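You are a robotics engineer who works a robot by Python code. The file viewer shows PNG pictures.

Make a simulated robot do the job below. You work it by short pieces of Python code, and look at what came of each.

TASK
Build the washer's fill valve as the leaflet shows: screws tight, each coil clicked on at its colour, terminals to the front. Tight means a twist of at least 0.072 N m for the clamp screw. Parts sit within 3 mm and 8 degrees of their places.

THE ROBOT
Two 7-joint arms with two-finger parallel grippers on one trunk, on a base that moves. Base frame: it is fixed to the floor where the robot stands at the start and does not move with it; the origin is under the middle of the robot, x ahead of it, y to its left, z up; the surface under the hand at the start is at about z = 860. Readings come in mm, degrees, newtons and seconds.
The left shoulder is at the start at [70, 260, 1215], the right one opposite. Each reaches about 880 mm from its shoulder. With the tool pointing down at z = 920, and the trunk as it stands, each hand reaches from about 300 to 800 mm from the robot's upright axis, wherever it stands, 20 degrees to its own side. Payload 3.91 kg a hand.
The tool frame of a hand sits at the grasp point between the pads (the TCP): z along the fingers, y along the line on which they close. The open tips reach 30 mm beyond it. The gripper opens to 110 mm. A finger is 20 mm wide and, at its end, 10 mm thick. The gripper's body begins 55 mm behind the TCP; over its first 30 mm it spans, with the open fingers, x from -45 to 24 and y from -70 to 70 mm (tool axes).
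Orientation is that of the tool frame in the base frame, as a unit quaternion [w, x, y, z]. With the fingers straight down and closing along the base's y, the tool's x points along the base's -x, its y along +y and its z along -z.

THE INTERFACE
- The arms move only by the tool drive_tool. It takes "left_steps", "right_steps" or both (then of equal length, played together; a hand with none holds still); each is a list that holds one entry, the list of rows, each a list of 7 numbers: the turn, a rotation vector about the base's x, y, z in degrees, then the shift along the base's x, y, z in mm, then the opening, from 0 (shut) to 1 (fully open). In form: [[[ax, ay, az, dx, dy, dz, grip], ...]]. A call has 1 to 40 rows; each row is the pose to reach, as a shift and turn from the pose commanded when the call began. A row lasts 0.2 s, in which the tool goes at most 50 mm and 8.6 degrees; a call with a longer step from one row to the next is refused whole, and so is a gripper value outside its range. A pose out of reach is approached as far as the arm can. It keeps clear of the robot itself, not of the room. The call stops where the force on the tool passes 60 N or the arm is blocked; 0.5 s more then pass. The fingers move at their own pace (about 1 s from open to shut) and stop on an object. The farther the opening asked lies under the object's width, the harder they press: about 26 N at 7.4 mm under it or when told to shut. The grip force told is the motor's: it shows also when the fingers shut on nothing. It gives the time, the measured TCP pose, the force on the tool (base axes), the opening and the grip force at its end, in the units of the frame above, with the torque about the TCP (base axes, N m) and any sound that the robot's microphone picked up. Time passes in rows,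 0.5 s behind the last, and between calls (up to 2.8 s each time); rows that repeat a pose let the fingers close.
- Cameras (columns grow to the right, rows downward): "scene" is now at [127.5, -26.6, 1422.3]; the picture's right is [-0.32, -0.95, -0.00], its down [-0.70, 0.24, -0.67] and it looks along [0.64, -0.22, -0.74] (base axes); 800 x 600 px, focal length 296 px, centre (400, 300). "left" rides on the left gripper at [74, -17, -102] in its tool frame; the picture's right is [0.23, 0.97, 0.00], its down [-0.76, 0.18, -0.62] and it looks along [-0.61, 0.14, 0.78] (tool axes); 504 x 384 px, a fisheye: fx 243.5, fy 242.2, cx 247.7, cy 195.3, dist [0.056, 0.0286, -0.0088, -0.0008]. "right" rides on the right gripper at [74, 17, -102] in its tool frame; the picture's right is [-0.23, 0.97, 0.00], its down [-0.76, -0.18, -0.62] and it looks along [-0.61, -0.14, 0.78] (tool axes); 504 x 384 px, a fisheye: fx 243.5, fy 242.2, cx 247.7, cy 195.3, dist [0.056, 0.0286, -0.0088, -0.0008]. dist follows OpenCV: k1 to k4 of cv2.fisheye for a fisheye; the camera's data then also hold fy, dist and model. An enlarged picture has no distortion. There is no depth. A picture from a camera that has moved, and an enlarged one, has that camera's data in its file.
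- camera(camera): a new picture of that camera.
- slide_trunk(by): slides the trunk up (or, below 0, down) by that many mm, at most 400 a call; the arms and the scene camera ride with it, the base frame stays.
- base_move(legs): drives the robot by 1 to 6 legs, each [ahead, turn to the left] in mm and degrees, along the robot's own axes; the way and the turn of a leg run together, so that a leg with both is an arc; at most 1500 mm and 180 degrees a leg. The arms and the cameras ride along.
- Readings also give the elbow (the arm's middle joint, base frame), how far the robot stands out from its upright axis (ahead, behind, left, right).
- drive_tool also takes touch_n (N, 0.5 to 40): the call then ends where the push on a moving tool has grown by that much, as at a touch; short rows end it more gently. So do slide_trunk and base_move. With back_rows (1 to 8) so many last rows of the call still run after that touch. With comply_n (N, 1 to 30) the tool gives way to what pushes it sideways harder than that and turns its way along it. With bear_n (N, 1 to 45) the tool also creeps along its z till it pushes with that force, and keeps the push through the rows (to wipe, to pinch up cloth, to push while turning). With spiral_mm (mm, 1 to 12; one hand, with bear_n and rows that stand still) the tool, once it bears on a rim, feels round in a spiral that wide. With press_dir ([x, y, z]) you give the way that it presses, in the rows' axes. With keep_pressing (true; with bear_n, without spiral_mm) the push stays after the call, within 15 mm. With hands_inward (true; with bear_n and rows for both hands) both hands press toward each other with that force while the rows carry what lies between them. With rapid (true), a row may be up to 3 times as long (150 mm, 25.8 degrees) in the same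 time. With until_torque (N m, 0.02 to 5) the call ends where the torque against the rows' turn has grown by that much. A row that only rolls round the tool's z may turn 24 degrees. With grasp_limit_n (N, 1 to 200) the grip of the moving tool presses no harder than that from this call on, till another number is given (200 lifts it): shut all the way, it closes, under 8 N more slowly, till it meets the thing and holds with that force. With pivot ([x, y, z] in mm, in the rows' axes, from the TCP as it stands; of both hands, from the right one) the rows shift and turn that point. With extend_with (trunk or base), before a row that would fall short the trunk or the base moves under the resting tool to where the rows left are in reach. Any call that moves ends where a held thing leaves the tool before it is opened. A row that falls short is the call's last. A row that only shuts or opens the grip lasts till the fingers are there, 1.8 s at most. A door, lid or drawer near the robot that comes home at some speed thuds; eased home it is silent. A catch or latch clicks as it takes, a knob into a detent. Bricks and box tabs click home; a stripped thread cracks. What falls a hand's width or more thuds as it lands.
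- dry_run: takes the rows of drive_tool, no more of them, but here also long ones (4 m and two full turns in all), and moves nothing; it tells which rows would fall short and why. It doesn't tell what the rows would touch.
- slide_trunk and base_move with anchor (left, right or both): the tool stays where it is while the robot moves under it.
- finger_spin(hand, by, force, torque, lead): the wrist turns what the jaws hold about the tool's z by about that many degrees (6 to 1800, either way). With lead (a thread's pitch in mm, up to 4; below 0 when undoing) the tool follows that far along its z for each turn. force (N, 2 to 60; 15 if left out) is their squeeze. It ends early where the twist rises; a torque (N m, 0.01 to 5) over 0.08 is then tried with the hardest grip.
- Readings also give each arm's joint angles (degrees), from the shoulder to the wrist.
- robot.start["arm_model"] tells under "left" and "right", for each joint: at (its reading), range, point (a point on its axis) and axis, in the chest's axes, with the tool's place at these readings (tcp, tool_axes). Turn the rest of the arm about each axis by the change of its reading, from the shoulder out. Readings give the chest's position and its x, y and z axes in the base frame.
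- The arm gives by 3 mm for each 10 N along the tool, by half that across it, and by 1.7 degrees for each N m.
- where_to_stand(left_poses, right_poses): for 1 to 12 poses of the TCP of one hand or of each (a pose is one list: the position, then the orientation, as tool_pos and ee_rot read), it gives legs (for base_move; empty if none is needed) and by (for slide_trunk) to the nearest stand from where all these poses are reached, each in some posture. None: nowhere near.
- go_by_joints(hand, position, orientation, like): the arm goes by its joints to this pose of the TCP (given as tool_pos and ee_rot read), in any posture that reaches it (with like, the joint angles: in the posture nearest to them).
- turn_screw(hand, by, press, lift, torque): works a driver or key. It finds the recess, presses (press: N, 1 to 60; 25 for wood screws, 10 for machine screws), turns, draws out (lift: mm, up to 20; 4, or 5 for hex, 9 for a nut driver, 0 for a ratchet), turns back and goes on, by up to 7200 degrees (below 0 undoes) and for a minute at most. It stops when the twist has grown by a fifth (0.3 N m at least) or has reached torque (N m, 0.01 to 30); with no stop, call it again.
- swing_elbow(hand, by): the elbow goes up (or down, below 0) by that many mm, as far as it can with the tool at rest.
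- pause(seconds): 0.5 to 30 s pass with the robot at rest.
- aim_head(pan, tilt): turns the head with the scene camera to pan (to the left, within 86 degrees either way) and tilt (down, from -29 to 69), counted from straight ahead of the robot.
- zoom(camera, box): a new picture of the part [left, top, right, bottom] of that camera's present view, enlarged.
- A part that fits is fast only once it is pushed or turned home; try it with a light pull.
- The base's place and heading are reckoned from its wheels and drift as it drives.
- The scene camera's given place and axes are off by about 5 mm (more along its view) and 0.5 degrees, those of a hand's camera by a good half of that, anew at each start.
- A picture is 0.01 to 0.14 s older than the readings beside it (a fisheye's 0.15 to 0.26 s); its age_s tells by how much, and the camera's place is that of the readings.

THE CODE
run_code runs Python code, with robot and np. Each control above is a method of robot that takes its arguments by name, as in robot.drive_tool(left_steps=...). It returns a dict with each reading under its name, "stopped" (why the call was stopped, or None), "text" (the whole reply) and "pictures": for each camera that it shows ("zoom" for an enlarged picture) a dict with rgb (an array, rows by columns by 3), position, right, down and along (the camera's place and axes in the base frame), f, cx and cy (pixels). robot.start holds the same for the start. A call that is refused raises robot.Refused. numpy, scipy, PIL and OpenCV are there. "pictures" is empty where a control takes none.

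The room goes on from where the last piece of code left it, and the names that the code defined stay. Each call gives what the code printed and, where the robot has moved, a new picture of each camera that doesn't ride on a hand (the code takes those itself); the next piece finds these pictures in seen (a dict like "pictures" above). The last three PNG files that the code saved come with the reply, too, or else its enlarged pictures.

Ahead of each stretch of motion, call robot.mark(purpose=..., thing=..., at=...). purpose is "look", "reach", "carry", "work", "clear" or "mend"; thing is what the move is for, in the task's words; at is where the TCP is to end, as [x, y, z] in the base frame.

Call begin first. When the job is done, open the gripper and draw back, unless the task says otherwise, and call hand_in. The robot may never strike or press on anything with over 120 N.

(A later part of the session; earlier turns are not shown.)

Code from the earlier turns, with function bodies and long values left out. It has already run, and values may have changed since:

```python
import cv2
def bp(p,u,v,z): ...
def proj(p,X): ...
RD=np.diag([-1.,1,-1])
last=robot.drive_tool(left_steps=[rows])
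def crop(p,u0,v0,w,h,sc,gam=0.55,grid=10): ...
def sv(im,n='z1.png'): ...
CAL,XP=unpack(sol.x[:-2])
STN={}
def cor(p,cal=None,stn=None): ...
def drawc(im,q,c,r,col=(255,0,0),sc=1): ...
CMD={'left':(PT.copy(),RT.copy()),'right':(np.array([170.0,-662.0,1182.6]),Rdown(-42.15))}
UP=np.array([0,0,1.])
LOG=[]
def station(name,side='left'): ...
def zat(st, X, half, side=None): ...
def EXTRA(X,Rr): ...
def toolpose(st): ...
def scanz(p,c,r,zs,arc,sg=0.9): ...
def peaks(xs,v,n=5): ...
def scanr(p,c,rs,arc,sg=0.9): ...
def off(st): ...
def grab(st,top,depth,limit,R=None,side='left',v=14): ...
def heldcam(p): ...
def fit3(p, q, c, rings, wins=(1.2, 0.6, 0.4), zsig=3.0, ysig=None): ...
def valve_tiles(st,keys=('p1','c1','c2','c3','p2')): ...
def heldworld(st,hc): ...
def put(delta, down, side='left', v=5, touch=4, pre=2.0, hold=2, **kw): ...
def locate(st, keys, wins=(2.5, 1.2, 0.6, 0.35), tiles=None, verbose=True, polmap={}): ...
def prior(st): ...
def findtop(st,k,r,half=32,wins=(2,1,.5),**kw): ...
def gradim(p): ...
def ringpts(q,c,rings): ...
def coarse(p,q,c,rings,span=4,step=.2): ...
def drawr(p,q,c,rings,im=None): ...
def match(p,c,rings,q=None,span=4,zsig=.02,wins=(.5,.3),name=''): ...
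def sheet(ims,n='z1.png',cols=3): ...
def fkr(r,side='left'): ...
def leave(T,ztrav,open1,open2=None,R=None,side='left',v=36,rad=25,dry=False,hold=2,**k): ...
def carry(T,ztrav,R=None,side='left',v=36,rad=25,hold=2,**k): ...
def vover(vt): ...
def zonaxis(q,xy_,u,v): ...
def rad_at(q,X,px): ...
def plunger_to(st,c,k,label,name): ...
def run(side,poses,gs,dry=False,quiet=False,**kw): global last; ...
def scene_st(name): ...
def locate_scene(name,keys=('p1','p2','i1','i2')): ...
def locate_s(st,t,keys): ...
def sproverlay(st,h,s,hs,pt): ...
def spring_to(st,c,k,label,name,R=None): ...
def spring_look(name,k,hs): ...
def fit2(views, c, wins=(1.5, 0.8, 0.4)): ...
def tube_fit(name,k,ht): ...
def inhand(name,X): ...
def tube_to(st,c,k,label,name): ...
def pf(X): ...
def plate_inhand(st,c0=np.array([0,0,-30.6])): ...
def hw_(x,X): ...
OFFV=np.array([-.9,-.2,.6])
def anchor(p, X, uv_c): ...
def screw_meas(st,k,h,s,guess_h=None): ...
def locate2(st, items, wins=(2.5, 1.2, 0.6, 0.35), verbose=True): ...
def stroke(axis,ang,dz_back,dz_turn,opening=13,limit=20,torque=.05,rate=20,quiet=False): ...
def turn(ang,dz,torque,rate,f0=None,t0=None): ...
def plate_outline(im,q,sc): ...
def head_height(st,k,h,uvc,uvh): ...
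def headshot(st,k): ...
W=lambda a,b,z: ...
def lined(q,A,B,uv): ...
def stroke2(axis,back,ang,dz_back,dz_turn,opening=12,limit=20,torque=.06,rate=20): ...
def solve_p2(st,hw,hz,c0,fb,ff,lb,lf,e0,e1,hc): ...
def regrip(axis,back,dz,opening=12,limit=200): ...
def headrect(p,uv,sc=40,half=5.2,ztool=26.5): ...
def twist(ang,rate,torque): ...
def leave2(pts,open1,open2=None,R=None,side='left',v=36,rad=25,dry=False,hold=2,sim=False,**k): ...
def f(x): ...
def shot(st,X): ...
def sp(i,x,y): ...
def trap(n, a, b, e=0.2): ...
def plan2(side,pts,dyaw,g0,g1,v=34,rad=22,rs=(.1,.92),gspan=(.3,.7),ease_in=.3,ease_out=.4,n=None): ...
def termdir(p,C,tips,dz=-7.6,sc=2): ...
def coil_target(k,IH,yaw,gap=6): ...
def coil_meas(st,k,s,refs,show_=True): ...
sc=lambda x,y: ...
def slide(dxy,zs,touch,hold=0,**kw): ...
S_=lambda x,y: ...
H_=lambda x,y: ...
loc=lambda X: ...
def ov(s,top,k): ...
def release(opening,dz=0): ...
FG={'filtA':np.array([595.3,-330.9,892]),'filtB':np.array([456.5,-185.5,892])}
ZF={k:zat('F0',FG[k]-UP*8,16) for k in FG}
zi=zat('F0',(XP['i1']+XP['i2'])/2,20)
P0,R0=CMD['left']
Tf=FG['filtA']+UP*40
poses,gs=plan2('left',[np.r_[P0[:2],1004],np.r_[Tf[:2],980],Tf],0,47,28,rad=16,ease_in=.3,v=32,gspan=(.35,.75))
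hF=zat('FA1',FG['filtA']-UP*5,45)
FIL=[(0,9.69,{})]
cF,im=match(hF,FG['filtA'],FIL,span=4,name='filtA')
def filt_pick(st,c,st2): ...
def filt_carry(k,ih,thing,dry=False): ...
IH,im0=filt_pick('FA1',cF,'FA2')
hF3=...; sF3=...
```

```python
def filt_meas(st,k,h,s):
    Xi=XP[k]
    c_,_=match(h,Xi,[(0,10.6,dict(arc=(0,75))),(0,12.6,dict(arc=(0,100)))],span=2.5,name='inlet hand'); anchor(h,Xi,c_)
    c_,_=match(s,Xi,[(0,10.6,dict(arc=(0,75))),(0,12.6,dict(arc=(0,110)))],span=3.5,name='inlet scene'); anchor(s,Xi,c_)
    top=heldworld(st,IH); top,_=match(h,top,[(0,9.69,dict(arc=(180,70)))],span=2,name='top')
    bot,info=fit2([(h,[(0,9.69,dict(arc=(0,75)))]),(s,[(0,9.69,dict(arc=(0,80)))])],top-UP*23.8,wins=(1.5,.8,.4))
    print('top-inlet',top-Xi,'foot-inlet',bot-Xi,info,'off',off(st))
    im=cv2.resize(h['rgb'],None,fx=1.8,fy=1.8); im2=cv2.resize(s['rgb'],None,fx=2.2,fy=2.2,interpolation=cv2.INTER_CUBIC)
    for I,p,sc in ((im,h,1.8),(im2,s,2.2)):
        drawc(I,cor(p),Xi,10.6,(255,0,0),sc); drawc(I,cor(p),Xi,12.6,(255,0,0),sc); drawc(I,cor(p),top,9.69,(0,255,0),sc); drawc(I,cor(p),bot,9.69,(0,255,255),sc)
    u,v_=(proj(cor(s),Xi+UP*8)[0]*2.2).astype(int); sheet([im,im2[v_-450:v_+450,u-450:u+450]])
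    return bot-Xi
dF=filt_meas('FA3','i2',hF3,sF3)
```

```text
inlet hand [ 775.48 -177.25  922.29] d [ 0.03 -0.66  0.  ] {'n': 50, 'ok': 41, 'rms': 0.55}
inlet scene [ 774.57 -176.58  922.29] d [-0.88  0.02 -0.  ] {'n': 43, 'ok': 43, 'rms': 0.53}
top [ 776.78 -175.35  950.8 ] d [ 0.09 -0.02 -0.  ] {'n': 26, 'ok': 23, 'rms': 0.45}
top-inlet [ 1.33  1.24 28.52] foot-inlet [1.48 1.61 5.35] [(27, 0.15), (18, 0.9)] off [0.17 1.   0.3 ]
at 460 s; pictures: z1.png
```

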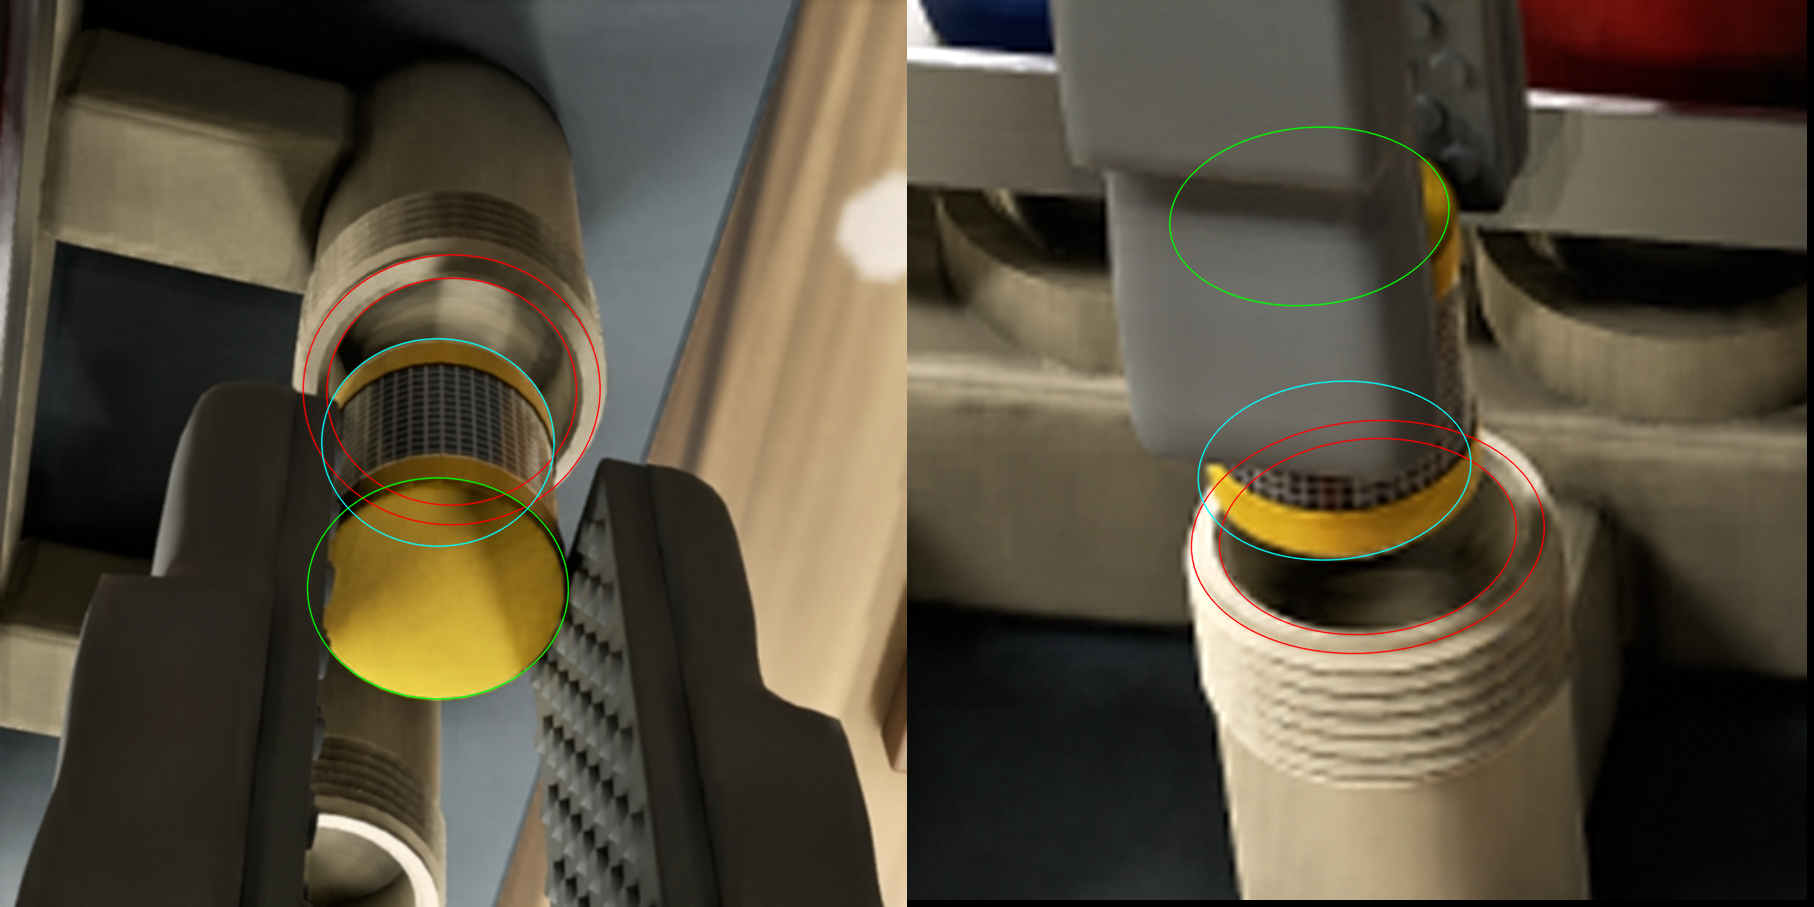

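```python
zf=np.cumsum([.6,1.2,1.6,1.8,2,2.4,2.6,2.4,2,1.6,1.2,1,1,1,1]); print(zf[-1])
slide(np.array([-1.1,-1.15]),zf,6)
station('FA4'); prior('FA4'); hF4=zat('FA4',XP['i2']+UP*6,52)
scene_st('FA4s'); sF4=zat('FA4s',XP['i2']+UP*12,16)
sheet([crop(hF4,0,0,504,504,1.9,gam=.7,grid=50),crop(sF4,150,50,500,500,1.9,gam=.6,grid=50)])
```

```text
23.400000000000002
t 463.4 stopped stopped in row 15 (left hand): the force on the tool changed by as much as was asked; the commanded pose now lies on the row's line, as far along as the tool got | P [ 775.3 -178.7  956.6] nl [792.8  67.6 956.6] yaw 65.7 tilt [ 0.41 -0.01] | F [0.0, 0.4, 0.4] T [0.03, -0.04, 0.02] open 18.4 gf 10.5
   q [106.6, 33.1, -123.6, 77.4, -69.0, 18.3, -118.5] elbow [ 637.  240. 1290.] chest z 1212.0
   >> left joints allow a turn about the tool's z of: [60.0, -290.0] / stopped in row 15 (left hand): the force on the tool changed by as much as was asked; the commanded pose now lies on the row's line, as far along as the tool got
   cmd [ 775.07 -178.05  956.6 ] meas-cmd [ 0.23 -0.65  0.  ]
at 463 s; pictures: scene, z1.png
```

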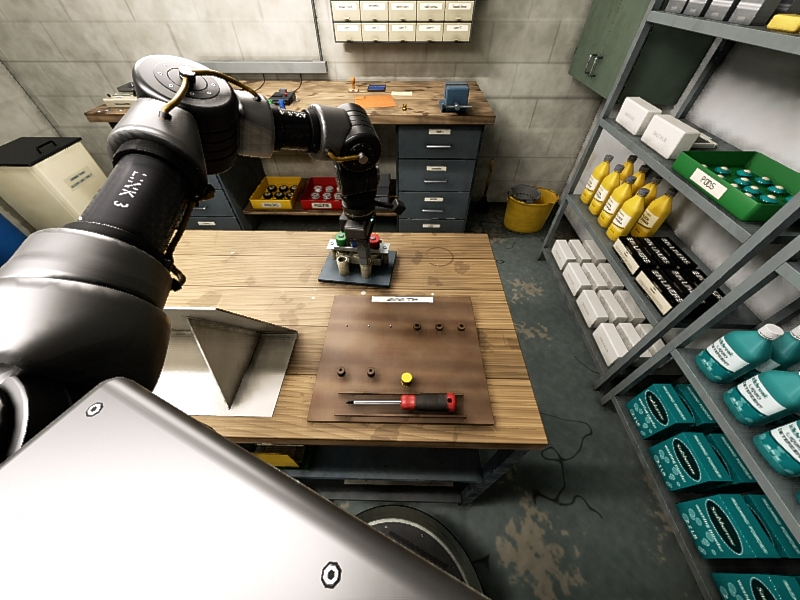

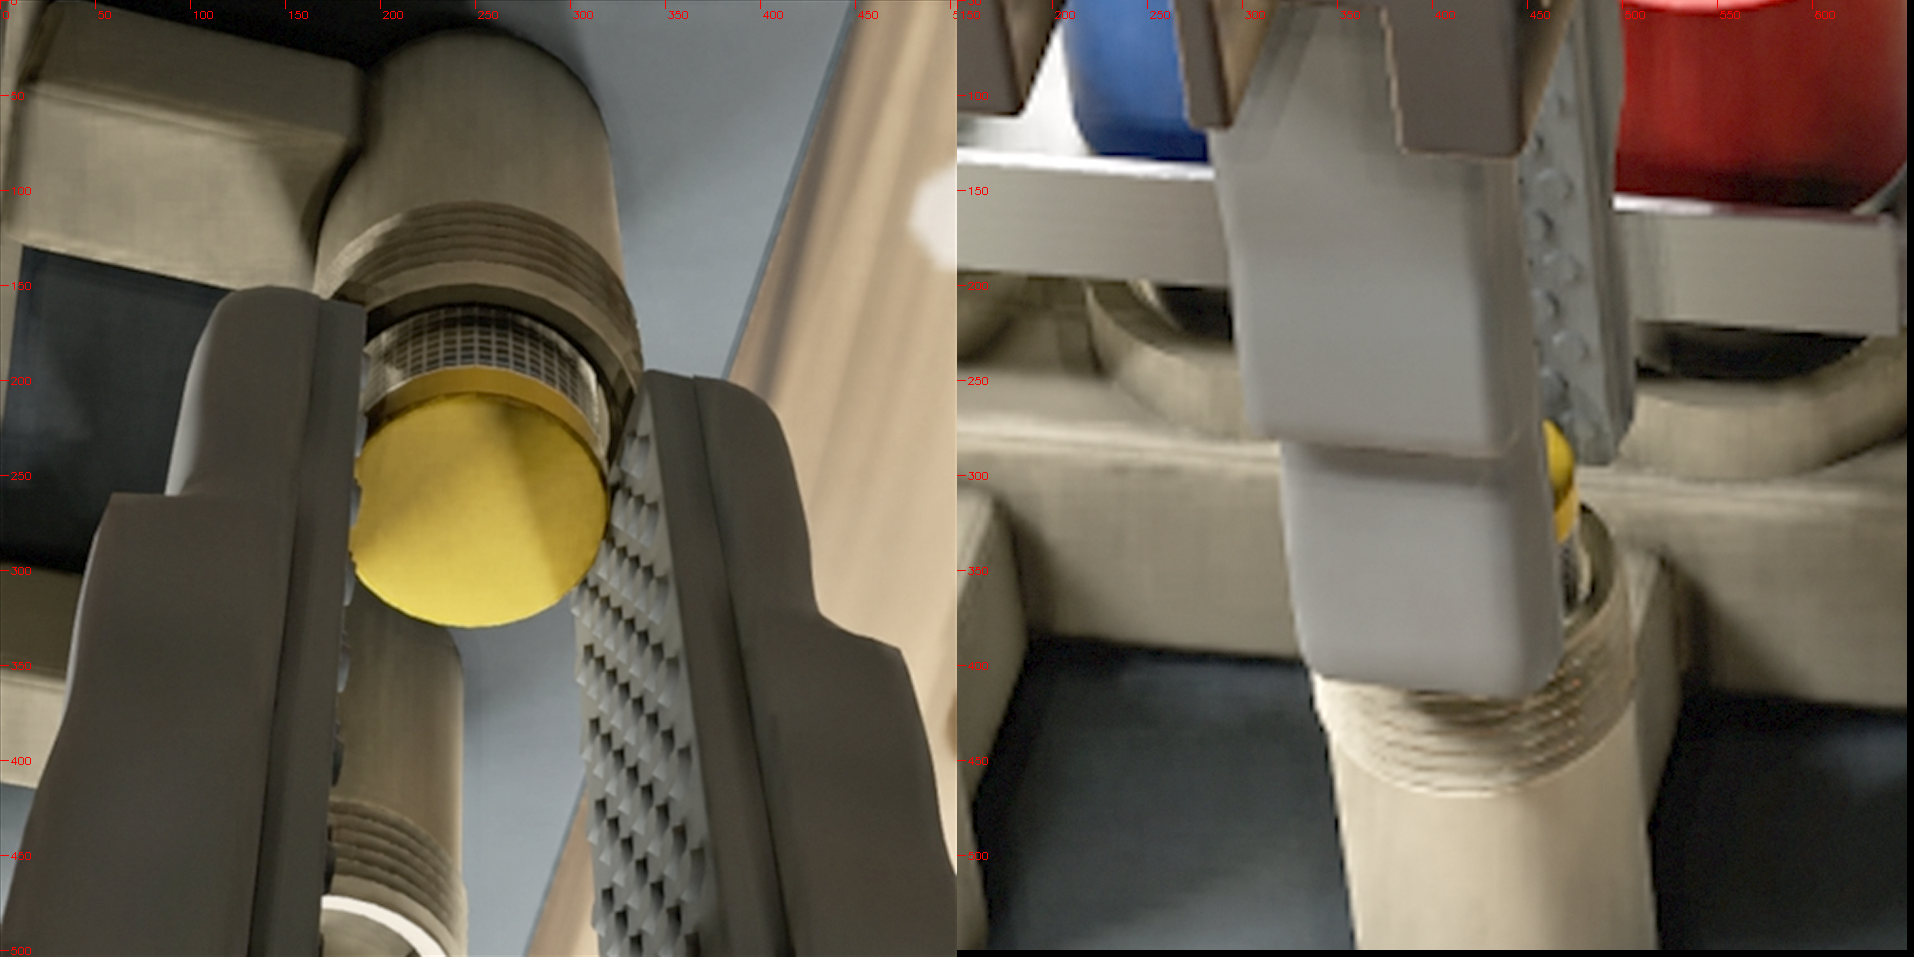

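```python
robot.mark(purpose='clear',thing='first filter',at=[775,-178,956.6])
release(25)
P0,R0=CMD['left']; Tf=FG['filtB']+UP*40
poses,gs=plan2('left',[np.r_[P0[:2],990],np.r_[Tf[:2],972],Tf],0,25,28,rad=14,ease_in=.3,v=34,gspan=(.35,.75)); print(len(poses),[p[0].round().tolist() for p in poses[:5]])
t=run('left',poses,gs,dry=True)
if 'every row' in t:
    robot.mark(purpose='reach',thing='second filter',at=(FG['filtB']+UP*23).round(1).tolist())
    run('left',poses+[poses[-1]]*2,gs+[gs[-1]]*2)
    station('FB1'); prior('FB1'); hF=zat('FB1',FG['filtB']-UP*5,70)
    cF,im=match(hF,FG['filtB'],[(0,9.69,dict(arc=(180,100)))],span=4,name='filtB'); print(off('FB1'),inhand('FB1',cF)); sv(cv2.resize(im,None,fx=1.8,fy=1.8))
```

```text
t 465.1 stopped None | P [ 775.6 -179.   956.1] nl [793.1  67.4 956.1] yaw 65.7 tilt [ 0.41 -0.01] | F [-0.1, 0.2, -0.5] T [0.03, 0.01, -0.03] open 25.0 gf 0.0
   q [106.5, 33.0, -123.7, 77.3, -69.0, 18.3, -118.5] elbow [ 636.  239. 1290.] chest z 1212.1
   >> left joints allow a turn about the tool's z of: [60.0, -290.0]
   cmd [ 775.07 -178.05  956.6 ] meas-cmd [ 0.53 -0.95 -0.5 ]
18 [[775.0, -178.0, 960.0], [775.0, -178.0, 969.0], [773.0, -178.0, 983.0], [754.0, -179.0, 989.0], [727.0, -179.0, 987.0]]
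dry: every row is in reach
t 469.3 stopped None | P [ 455.9 -184.1  932.3] nl [490.4 -35.5 932.3] yaw 65.9 tilt [ 0.38 -0.16] | F [-0.9, 0.0, 0.2] T [0.02, 0.01, 0.01] open 27.9 gf 0.1
   q [105.1, 16.3, -113.7, 132.9, -66.4, -2.4, -48.9] elbow [ 627.  128. 1294.] chest z 1210.2
   >> left joints allow a turn about the tool's z of: [120.0, -220.0]
   cmd [ 456.18 -185.68  932.  ] meas-cmd [-0.28  1.58  0.3 ]
filtB [ 457.35 -186.26  892.  ] d [ 1.17 -0.58 -0.  ] {'n': 34, 'ok': 34, 'rms': 0.29}
[-0.28  0.92  0.41] [ -0.76  -1.64 -40.43]
at 469 s; pictures: scene, z1.png
```

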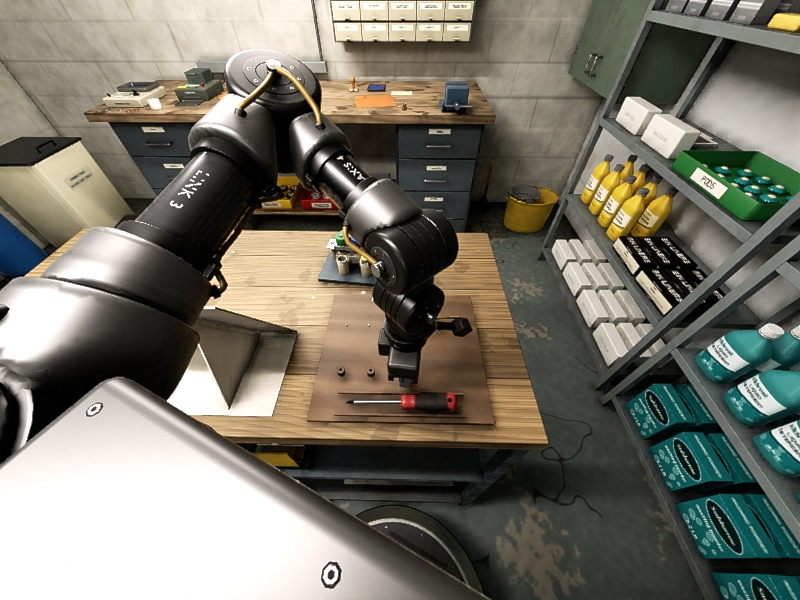

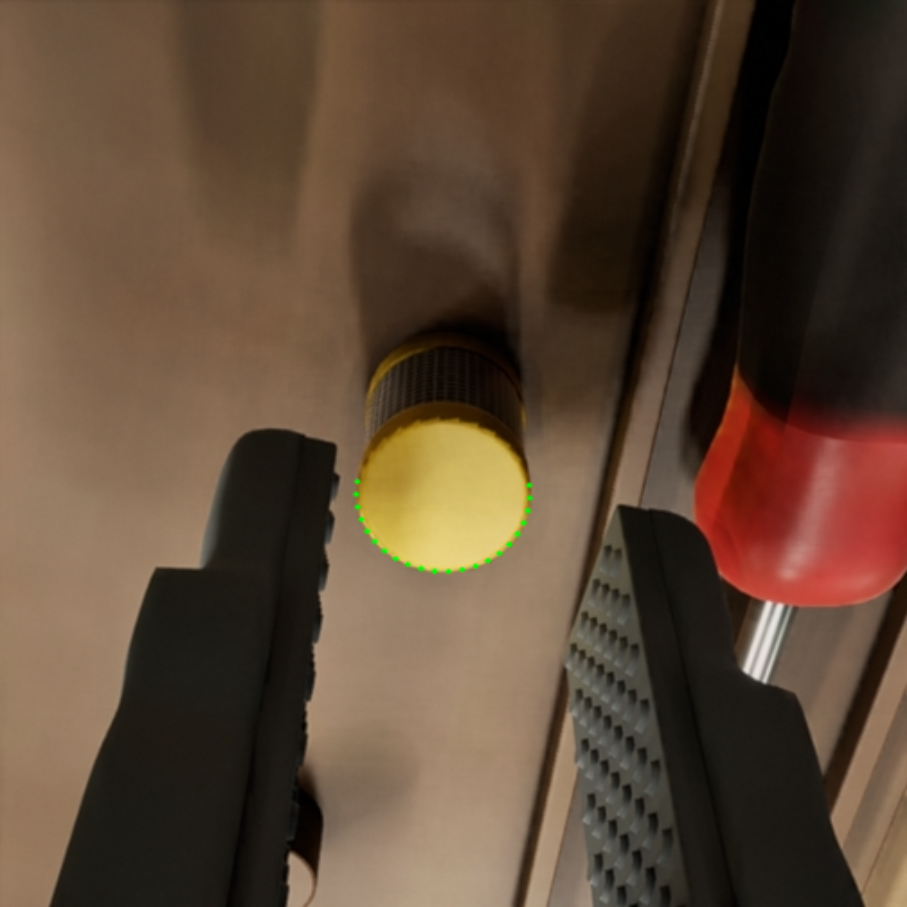

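```python
P,R=toolpose('FB1'); gaps=[(R.T@(bp(cor(hF),697/1.8,490/1.8,z)-cF))[1] for z in (878,883,890)]; print(gaps)
assert min(gaps)>27
IH,im0=filt_pick('FB1',cF,'FB2')
if 17<last['left_opening']<20.5:
    XPi1=XP['i1'].copy(); filt_carry('i1',IH+np.array([0,0,0]),'second filter')
    station('FB3'); prior('FB3'); hF3=zat('FB3',XP['i1']+UP*12,52)
    scene_st('FB3s'); sF3=zat('FB3s',XP['i1']+UP*12,16)
    dF=filt_meas('FB3','i1',hF3,sF3)
else: sv(im0)
```

```text
[np.float64(31.62304441843772), np.float64(30.07283684177119), np.float64(27.902546234438056)]
t 471.6 stopped None | P [ 458.1 -187.   913.7] nl [493.4 -37.6 913.7] yaw 65.9 tilt [ 0.41 -0.01] | F [0.6, 0.9, -0.7] T [0.03, 0.03, -0.02] open 18.4 gf 9.8
   q [102.5, 16.2, -114.8, 131.0, -66.4, -4.7, -50.8] elbow [ 631.  126. 1279.] chest z 1210.2
   >> left joints allow a turn about the tool's z of: [120.0, -220.0]
   cmd [ 457.63 -187.18  914.58] meas-cmd [ 0.47  0.18 -0.88]
held [ 458.47 -186.31  892.  ] d [ 1.12 -0.05 -0.  ] {'n': 35, 'ok': 25, 'rms': 0.62}
[ 0.36  0.08 -0.21] [  0.92   0.1  -22.37]
t 476.0 stopped None | P [ 800.1 -121.   973.1] nl [798.7 130.1 973.1] yaw 65.9 tilt [ 0.38 -0.16] | F [-0.5, 0.9, -0.7] T [0.05, 0.0, 0.03] open 18.4 gf 10.4
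   q [110.3, 39.8, -126.5, 79.4, -69.7, 19.0, -123.9] elbow [ 626.  283. 1302.] chest z 1211.8
   >> left joints allow a turn about the tool's z of: [50.0, -300.0]
   cmd [ 800.59 -122.54  972.87] meas-cmd [-0.49  1.54  0.23]
inlet hand [ 800.28 -122.05  922.32] d [ 0.29 -0.2  -0.  ] {'n': 51, 'ok': 42, 'rms': 0.56}
inlet scene [ 798.96 -121.95  922.32] d [-1.03 -0.1  -0.  ] {'n': 47, 'ok': 42, 'rms': 0.62}
top [ 800.6  -120.99  950.72] d [-0.03  0.01 -0.  ] {'n': 27, 'ok': 25, 'rms': 0.45}
top-inlet [ 0.62  0.87 28.4 ] foot-inlet [0.69 1.52 3.95] [(28, 0.56), (17, 0.97)] off [-0.44  0.72  0.22]
at 476 s; pictures: scene, z1.png
```

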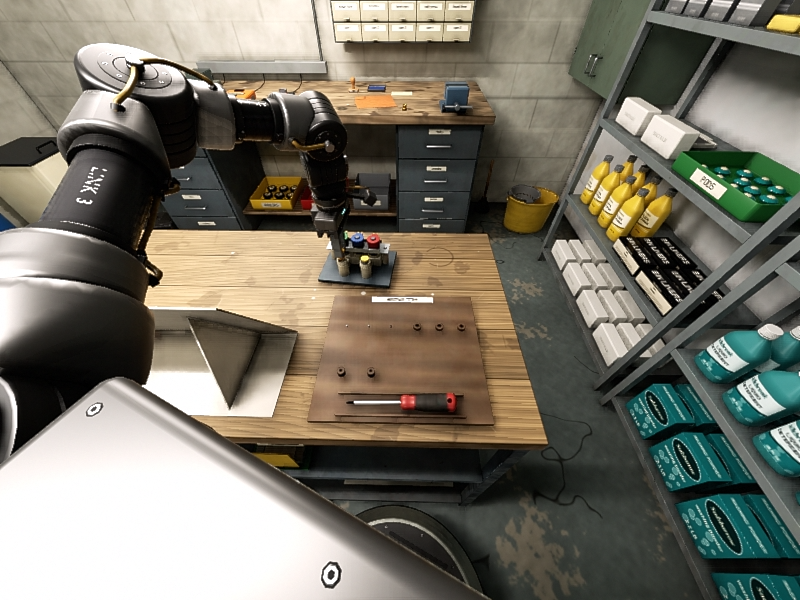

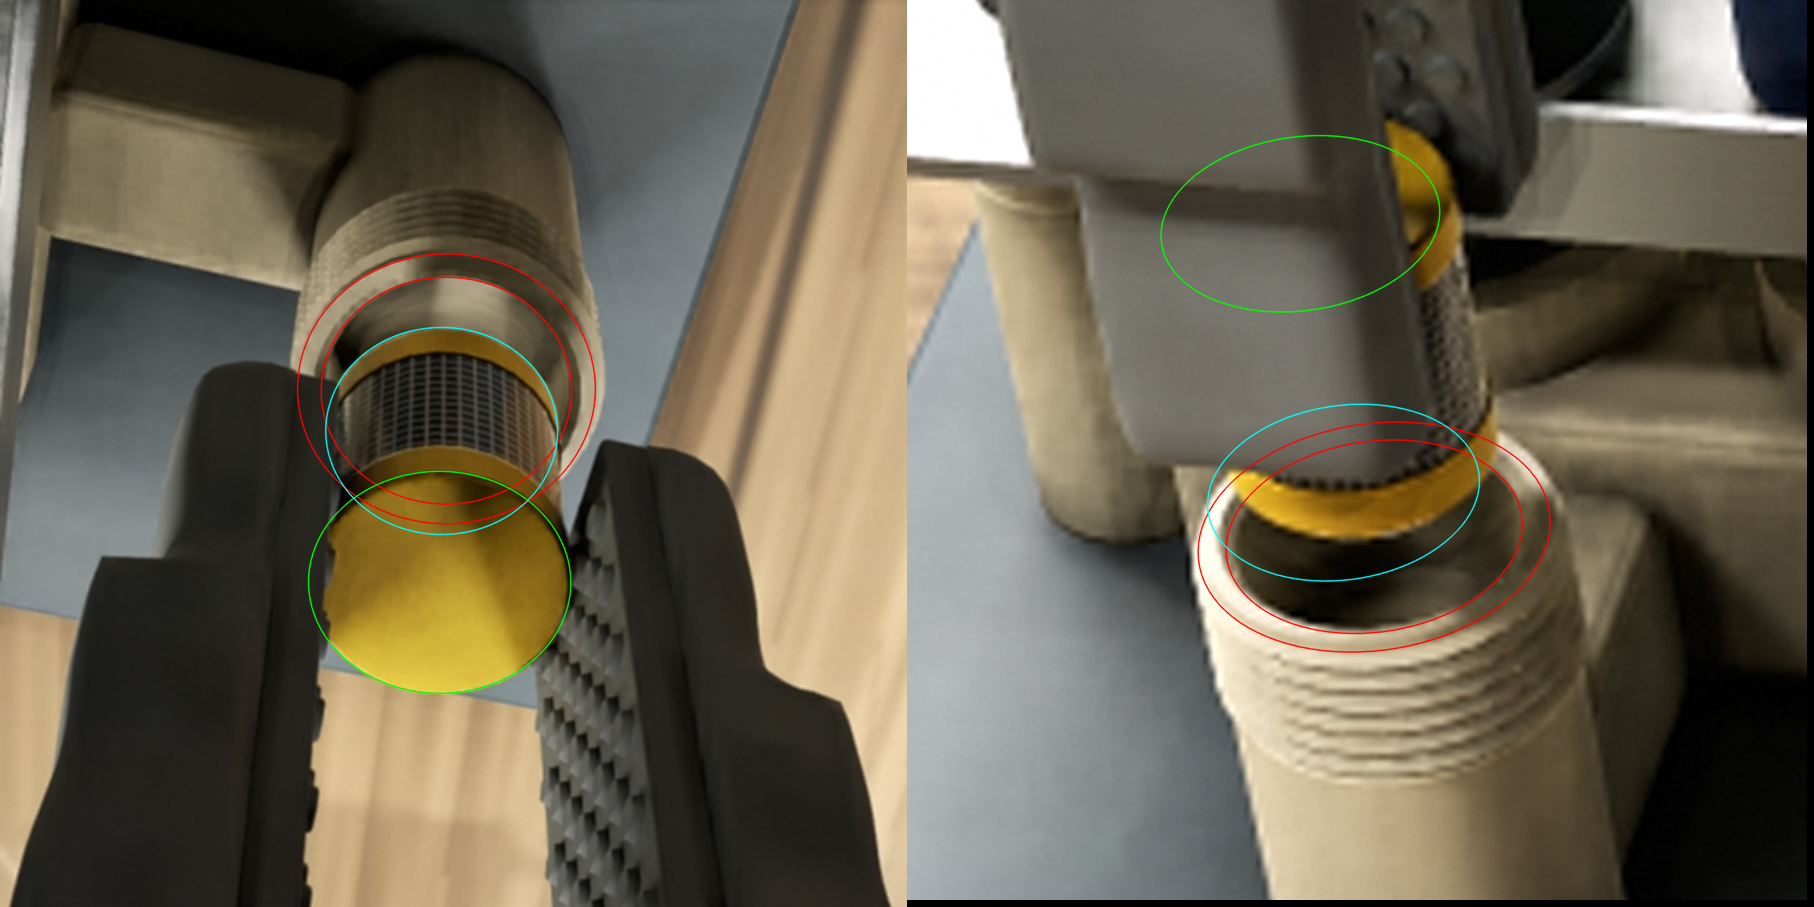

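```python
Xi=XP['i1']
bot,info=fit2([(hF3,[(0,9.69,dict(arc=(0,75)))]),(sF3,[(0,9.69,dict(arc=(0,80)))])],Xi+np.array([.1,.2,6.9]),wins=(.8,.5,.35)); print(bot-Xi,info)
im=cv2.resize(hF3['rgb'],None,fx=1.8,fy=1.8); im2=cv2.resize(sF3['rgb'],None,fx=2.2,fy=2.2,interpolation=cv2.INTER_CUBIC)
for I,p,sc in ((im,hF3,1.8),(im2,sF3,2.2)):
    drawc(I,cor(p),Xi,10.6,(255,0,0),sc); drawc(I,cor(p),Xi,12.6,(255,0,0),sc); drawc(I,cor(p),bot+UP*23.3,9.69,(0,255,0),sc); drawc(I,cor(p),bot,9.69,(0,255,255),sc)
u,v_=(proj(cor(sF3),Xi+UP*8)[0]*2.2).astype(int); sheet([im,im2[v_-450:v_+450,u-450:u+450]])
```

```text
[ 0.38 -0.15  7.63] [(27, 0.24), (23, 0.46)]
at 476 s; pictures: z1.png
```

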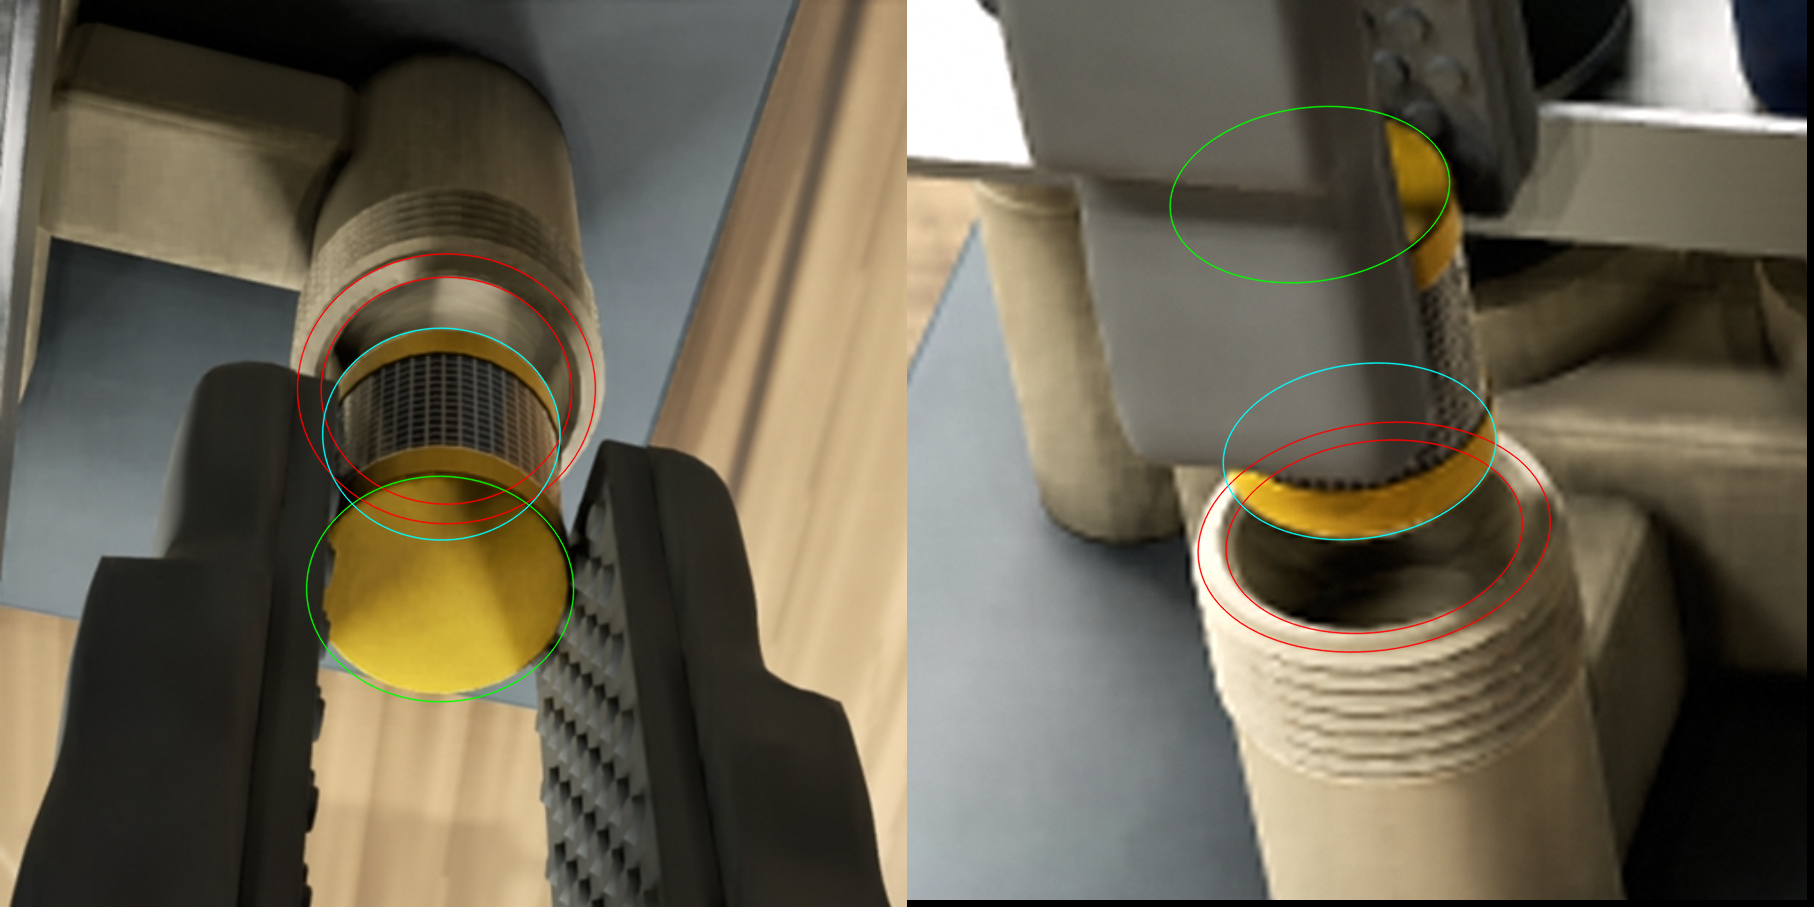

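```python
zf=np.cumsum([.8,1.6,2,2,2,2.4,2.6,2.4,2,1.6,1.2,1,1,1,1]); print(zf[-1])
slide(np.array([-.35,-.1]),zf,6)
station('FB4'); prior('FB4'); hF4=zat('FB4',XP['i1']+UP*6,52)
scene_st('FB4s'); sF4=zat('FB4s',(XP['i1']+XP['i2'])/2+UP*10,22)
sheet([crop(hF4,0,0,504,504,1.8,gam=.7,grid=50),crop(sF4,100,50,600,500,1.75,gam=.6,grid=50)])
```

```text
24.6
t 479.2 stopped stopped in row 13 (left hand): the force on the tool changed by as much as was asked; the commanded pose now lies on the row's line, as far along as the tool got | P [ 800.1 -122.3  954.9] nl [799.1 128.8 954.9] yaw 65.9 tilt [ 0.38 -0.16] | F [-0.7, -1.1, -0.1] T [0.08, -0.01, -0.02] open 18.4 gf 10.2
   q [108.8, 39.5, -128.0, 79.6, -66.8, 18.3, -122.9] elbow [ 627.  284. 1292.] chest z 1211.9
   >> left joints allow a turn about the tool's z of: [50.0, -300.0] / stopped in row 13 (left hand): the force on the tool changed by as much as was asked; the commanded pose now lies on the row's line, as far along as the tool got
   cmd [ 800.24 -122.64  954.9 ] meas-cmd [-0.14  0.34  0.  ]
at 479 s; pictures: scene
```

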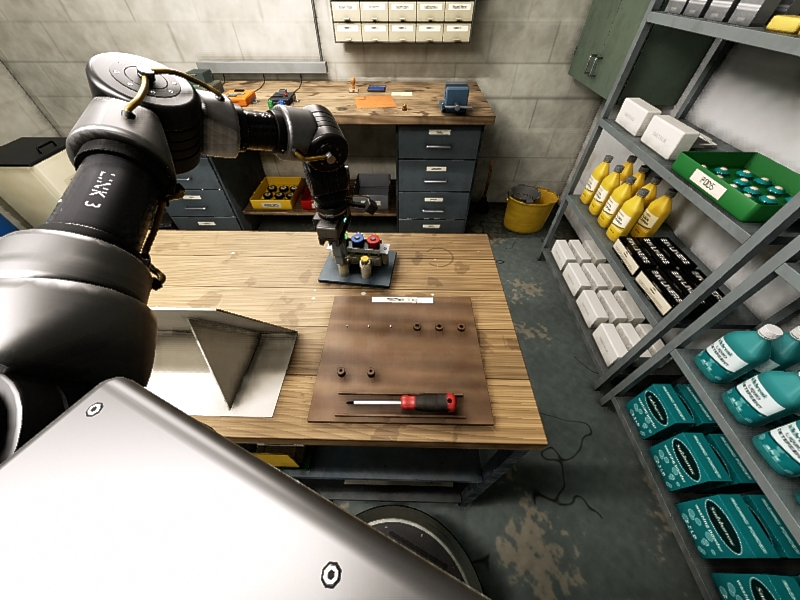

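```python
robot.mark(purpose='clear',thing='fill valve',at=[800,-90,1075])
release(25)
P0,R0=CMD['left']
poses,gs=plan2('left',[np.r_[P0[:2],1010],np.array([800,-90,1075.])],0,25,70,rad=20,v=26,gspan=(.45,.95))
run('left',poses+[poses[-1]]*2,gs+[gs[-1]]*2)
station('E1'); prior('E1'); hE=zat('E1',np.r_[XP['c2'][:2]*.7+XP['i2'][:2]*.3,935],85)
scene_st('E1s'); sE=zat('E1s',np.r_[XP['c2'][:2]*.7+XP['i2'][:2]*.3,925],30)
sv(crop(hE,0,0,504,504,2,gam=.7,grid=100),'z1.png'); sv(crop(sE,0,0,800,600,1.9,gam=.7,grid=100),'z2.png')
```

```text
t 480.1 stopped None | P [ 800.2 -122.5  954.7] nl [799.2 128.7 954.7] yaw 65.9 tilt [ 0.38 -0.16] | F [0.5, 0.1, 0.9] T [0.02, 0.03, -0.01] open 25.2 gf 0.0
   q [108.8, 39.5, -128.0, 79.6, -66.8, 18.3, -122.9] elbow [ 627.  284. 1292.] chest z 1211.9
   >> left joints allow a turn about the tool's z of: [50.0, -300.0]
   cmd [ 800.24 -122.64  954.9 ] meas-cmd [-0.04  0.14 -0.2 ]
t 482.2 stopped None | P [ 799.1  -91.3 1073.2] nl [ 788.6  158.  1073.2] yaw 65.9 tilt [ 0.44 -0.26] | F [-0.3, 0.9, -0.3] T [-0.01, 0.01, -0.02] open 70.3 gf 0.0
   q [124.4, 41.5, -130.9, 82.3, -76.7, 26.7, -127.2] elbow [ 595.  311. 1363.] chest z 1212.2
   >> left joints allow a turn about the tool's z of: [50.0, -300.0]
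   cmd [ 800.  -90. 1075.] meas-cmd [-0.9 -1.3 -1.8]
at 482 s; pictures: scene, z1.png, z2.png
```

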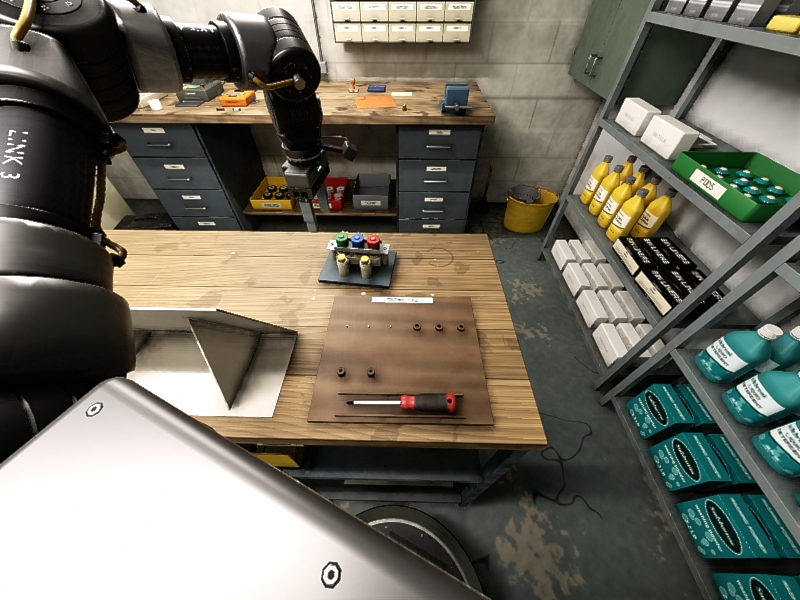

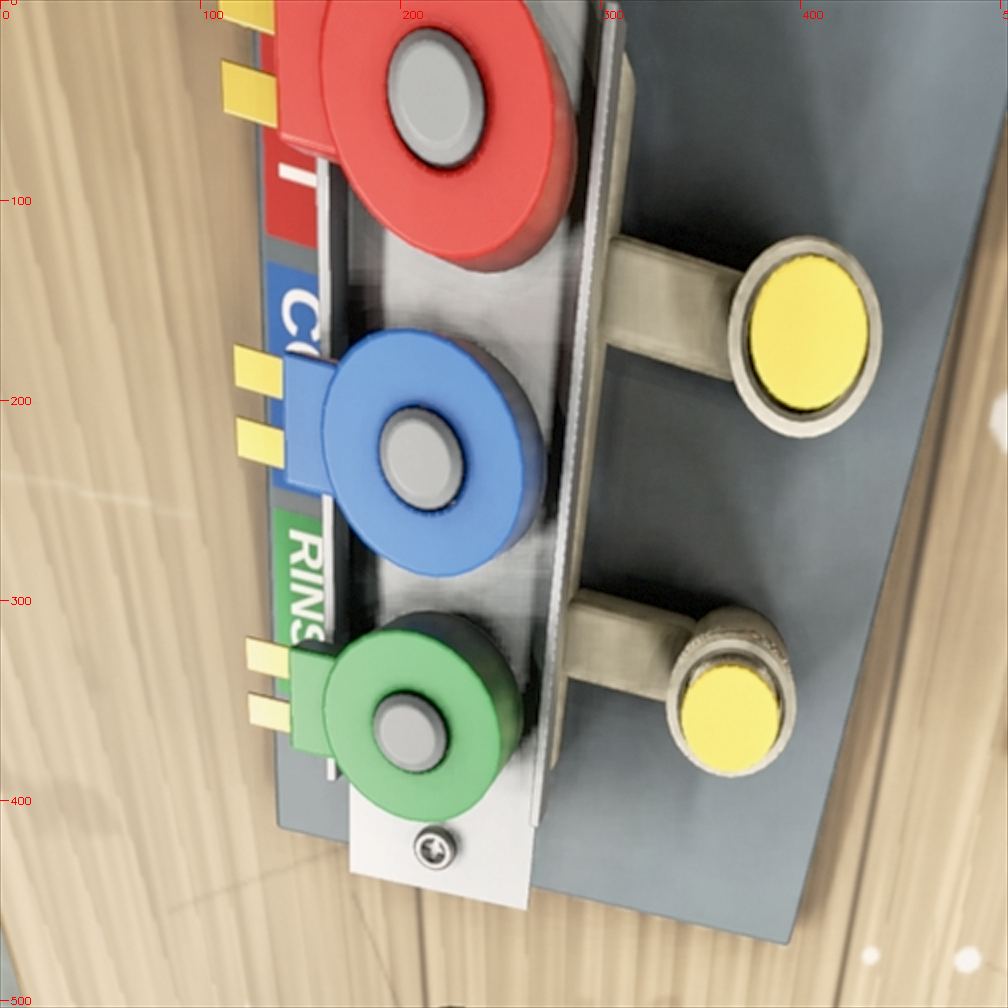

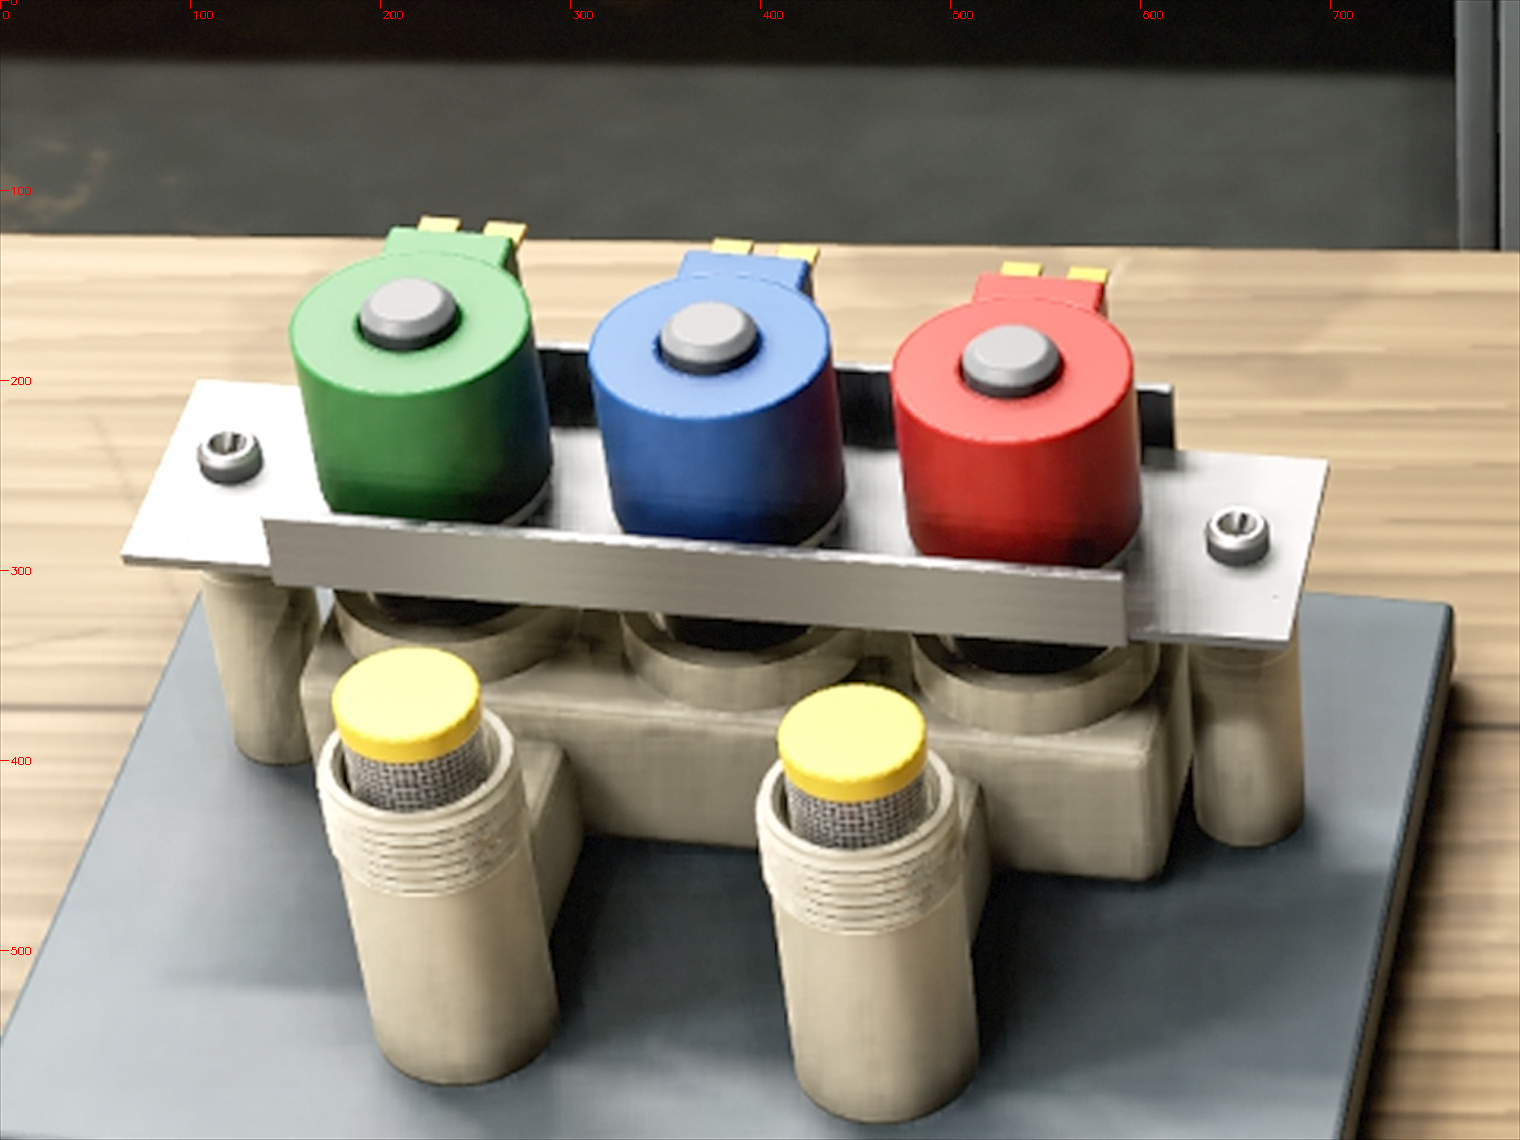

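```python
for l in LOG:
    hs=[x for x in l['text'].split('\n') if 'heard' in x]
    if hs: print(l['time'],hs)
q=cor(hE)
row=bp(q,409/2,731/2,953.5)-bp(q,436/2,97/2,953.5); fr=np.degrees(np.arctan2(row[1],row[0]))-90; print('front',round(fr,1))
for k,cc,tips in (('green',(409,731),[(246,637),(247,671),(248,693),(249,725)]),('blue',(421,457),[(233,345),(235,393),(236,417),(238,459)])):
    print(k,round(termdir(hE,bp(q,cc[0]/2,cc[1]/2,953.5),tips,dz=-10.05)-fr,1))
C=bp(q,436/2,97/2,953.5); b=bp(q,222/2,84/2,943.45)-C; print('red',round(np.degrees(np.arctan2(b[1],b[0]))-np.degrees(np.arctan2(4.45,32.4))-fr,1))
qs=cor(sE)
for k,rim,top in (('i1',(415,764),(406,692)),('i2',(856,802),(852,730))):
    A=bp(qs,rim[0]/1.9,rim[1]/1.9,922.3); print(k,'top over rim',(zonaxis(qs,A,top[0]/1.9,top[1]/1.9)-A).round(1))
```

```text
403.9 ['heard: snap']
424.9 ['heard: snap']
430.3 ['heard: pop']
440.8 ['heard: snap']
445.8 ['heard: snap']
front -24.6
tips line -24.9 centre -22.4 r 32.3 w 15.2
green 1.0
tips line -24.3 centre -23.0 r 32.6 w 15.2
blue 0.9
red 0.7
i1 top over rim [-0.  -0.6 12.3]
i2 top over rim [-0.1 -0.6 12.4]
at 482 s; pictures: none, as the robot has not moved
```

Request:
hand_in()

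```text
Handed in.
```

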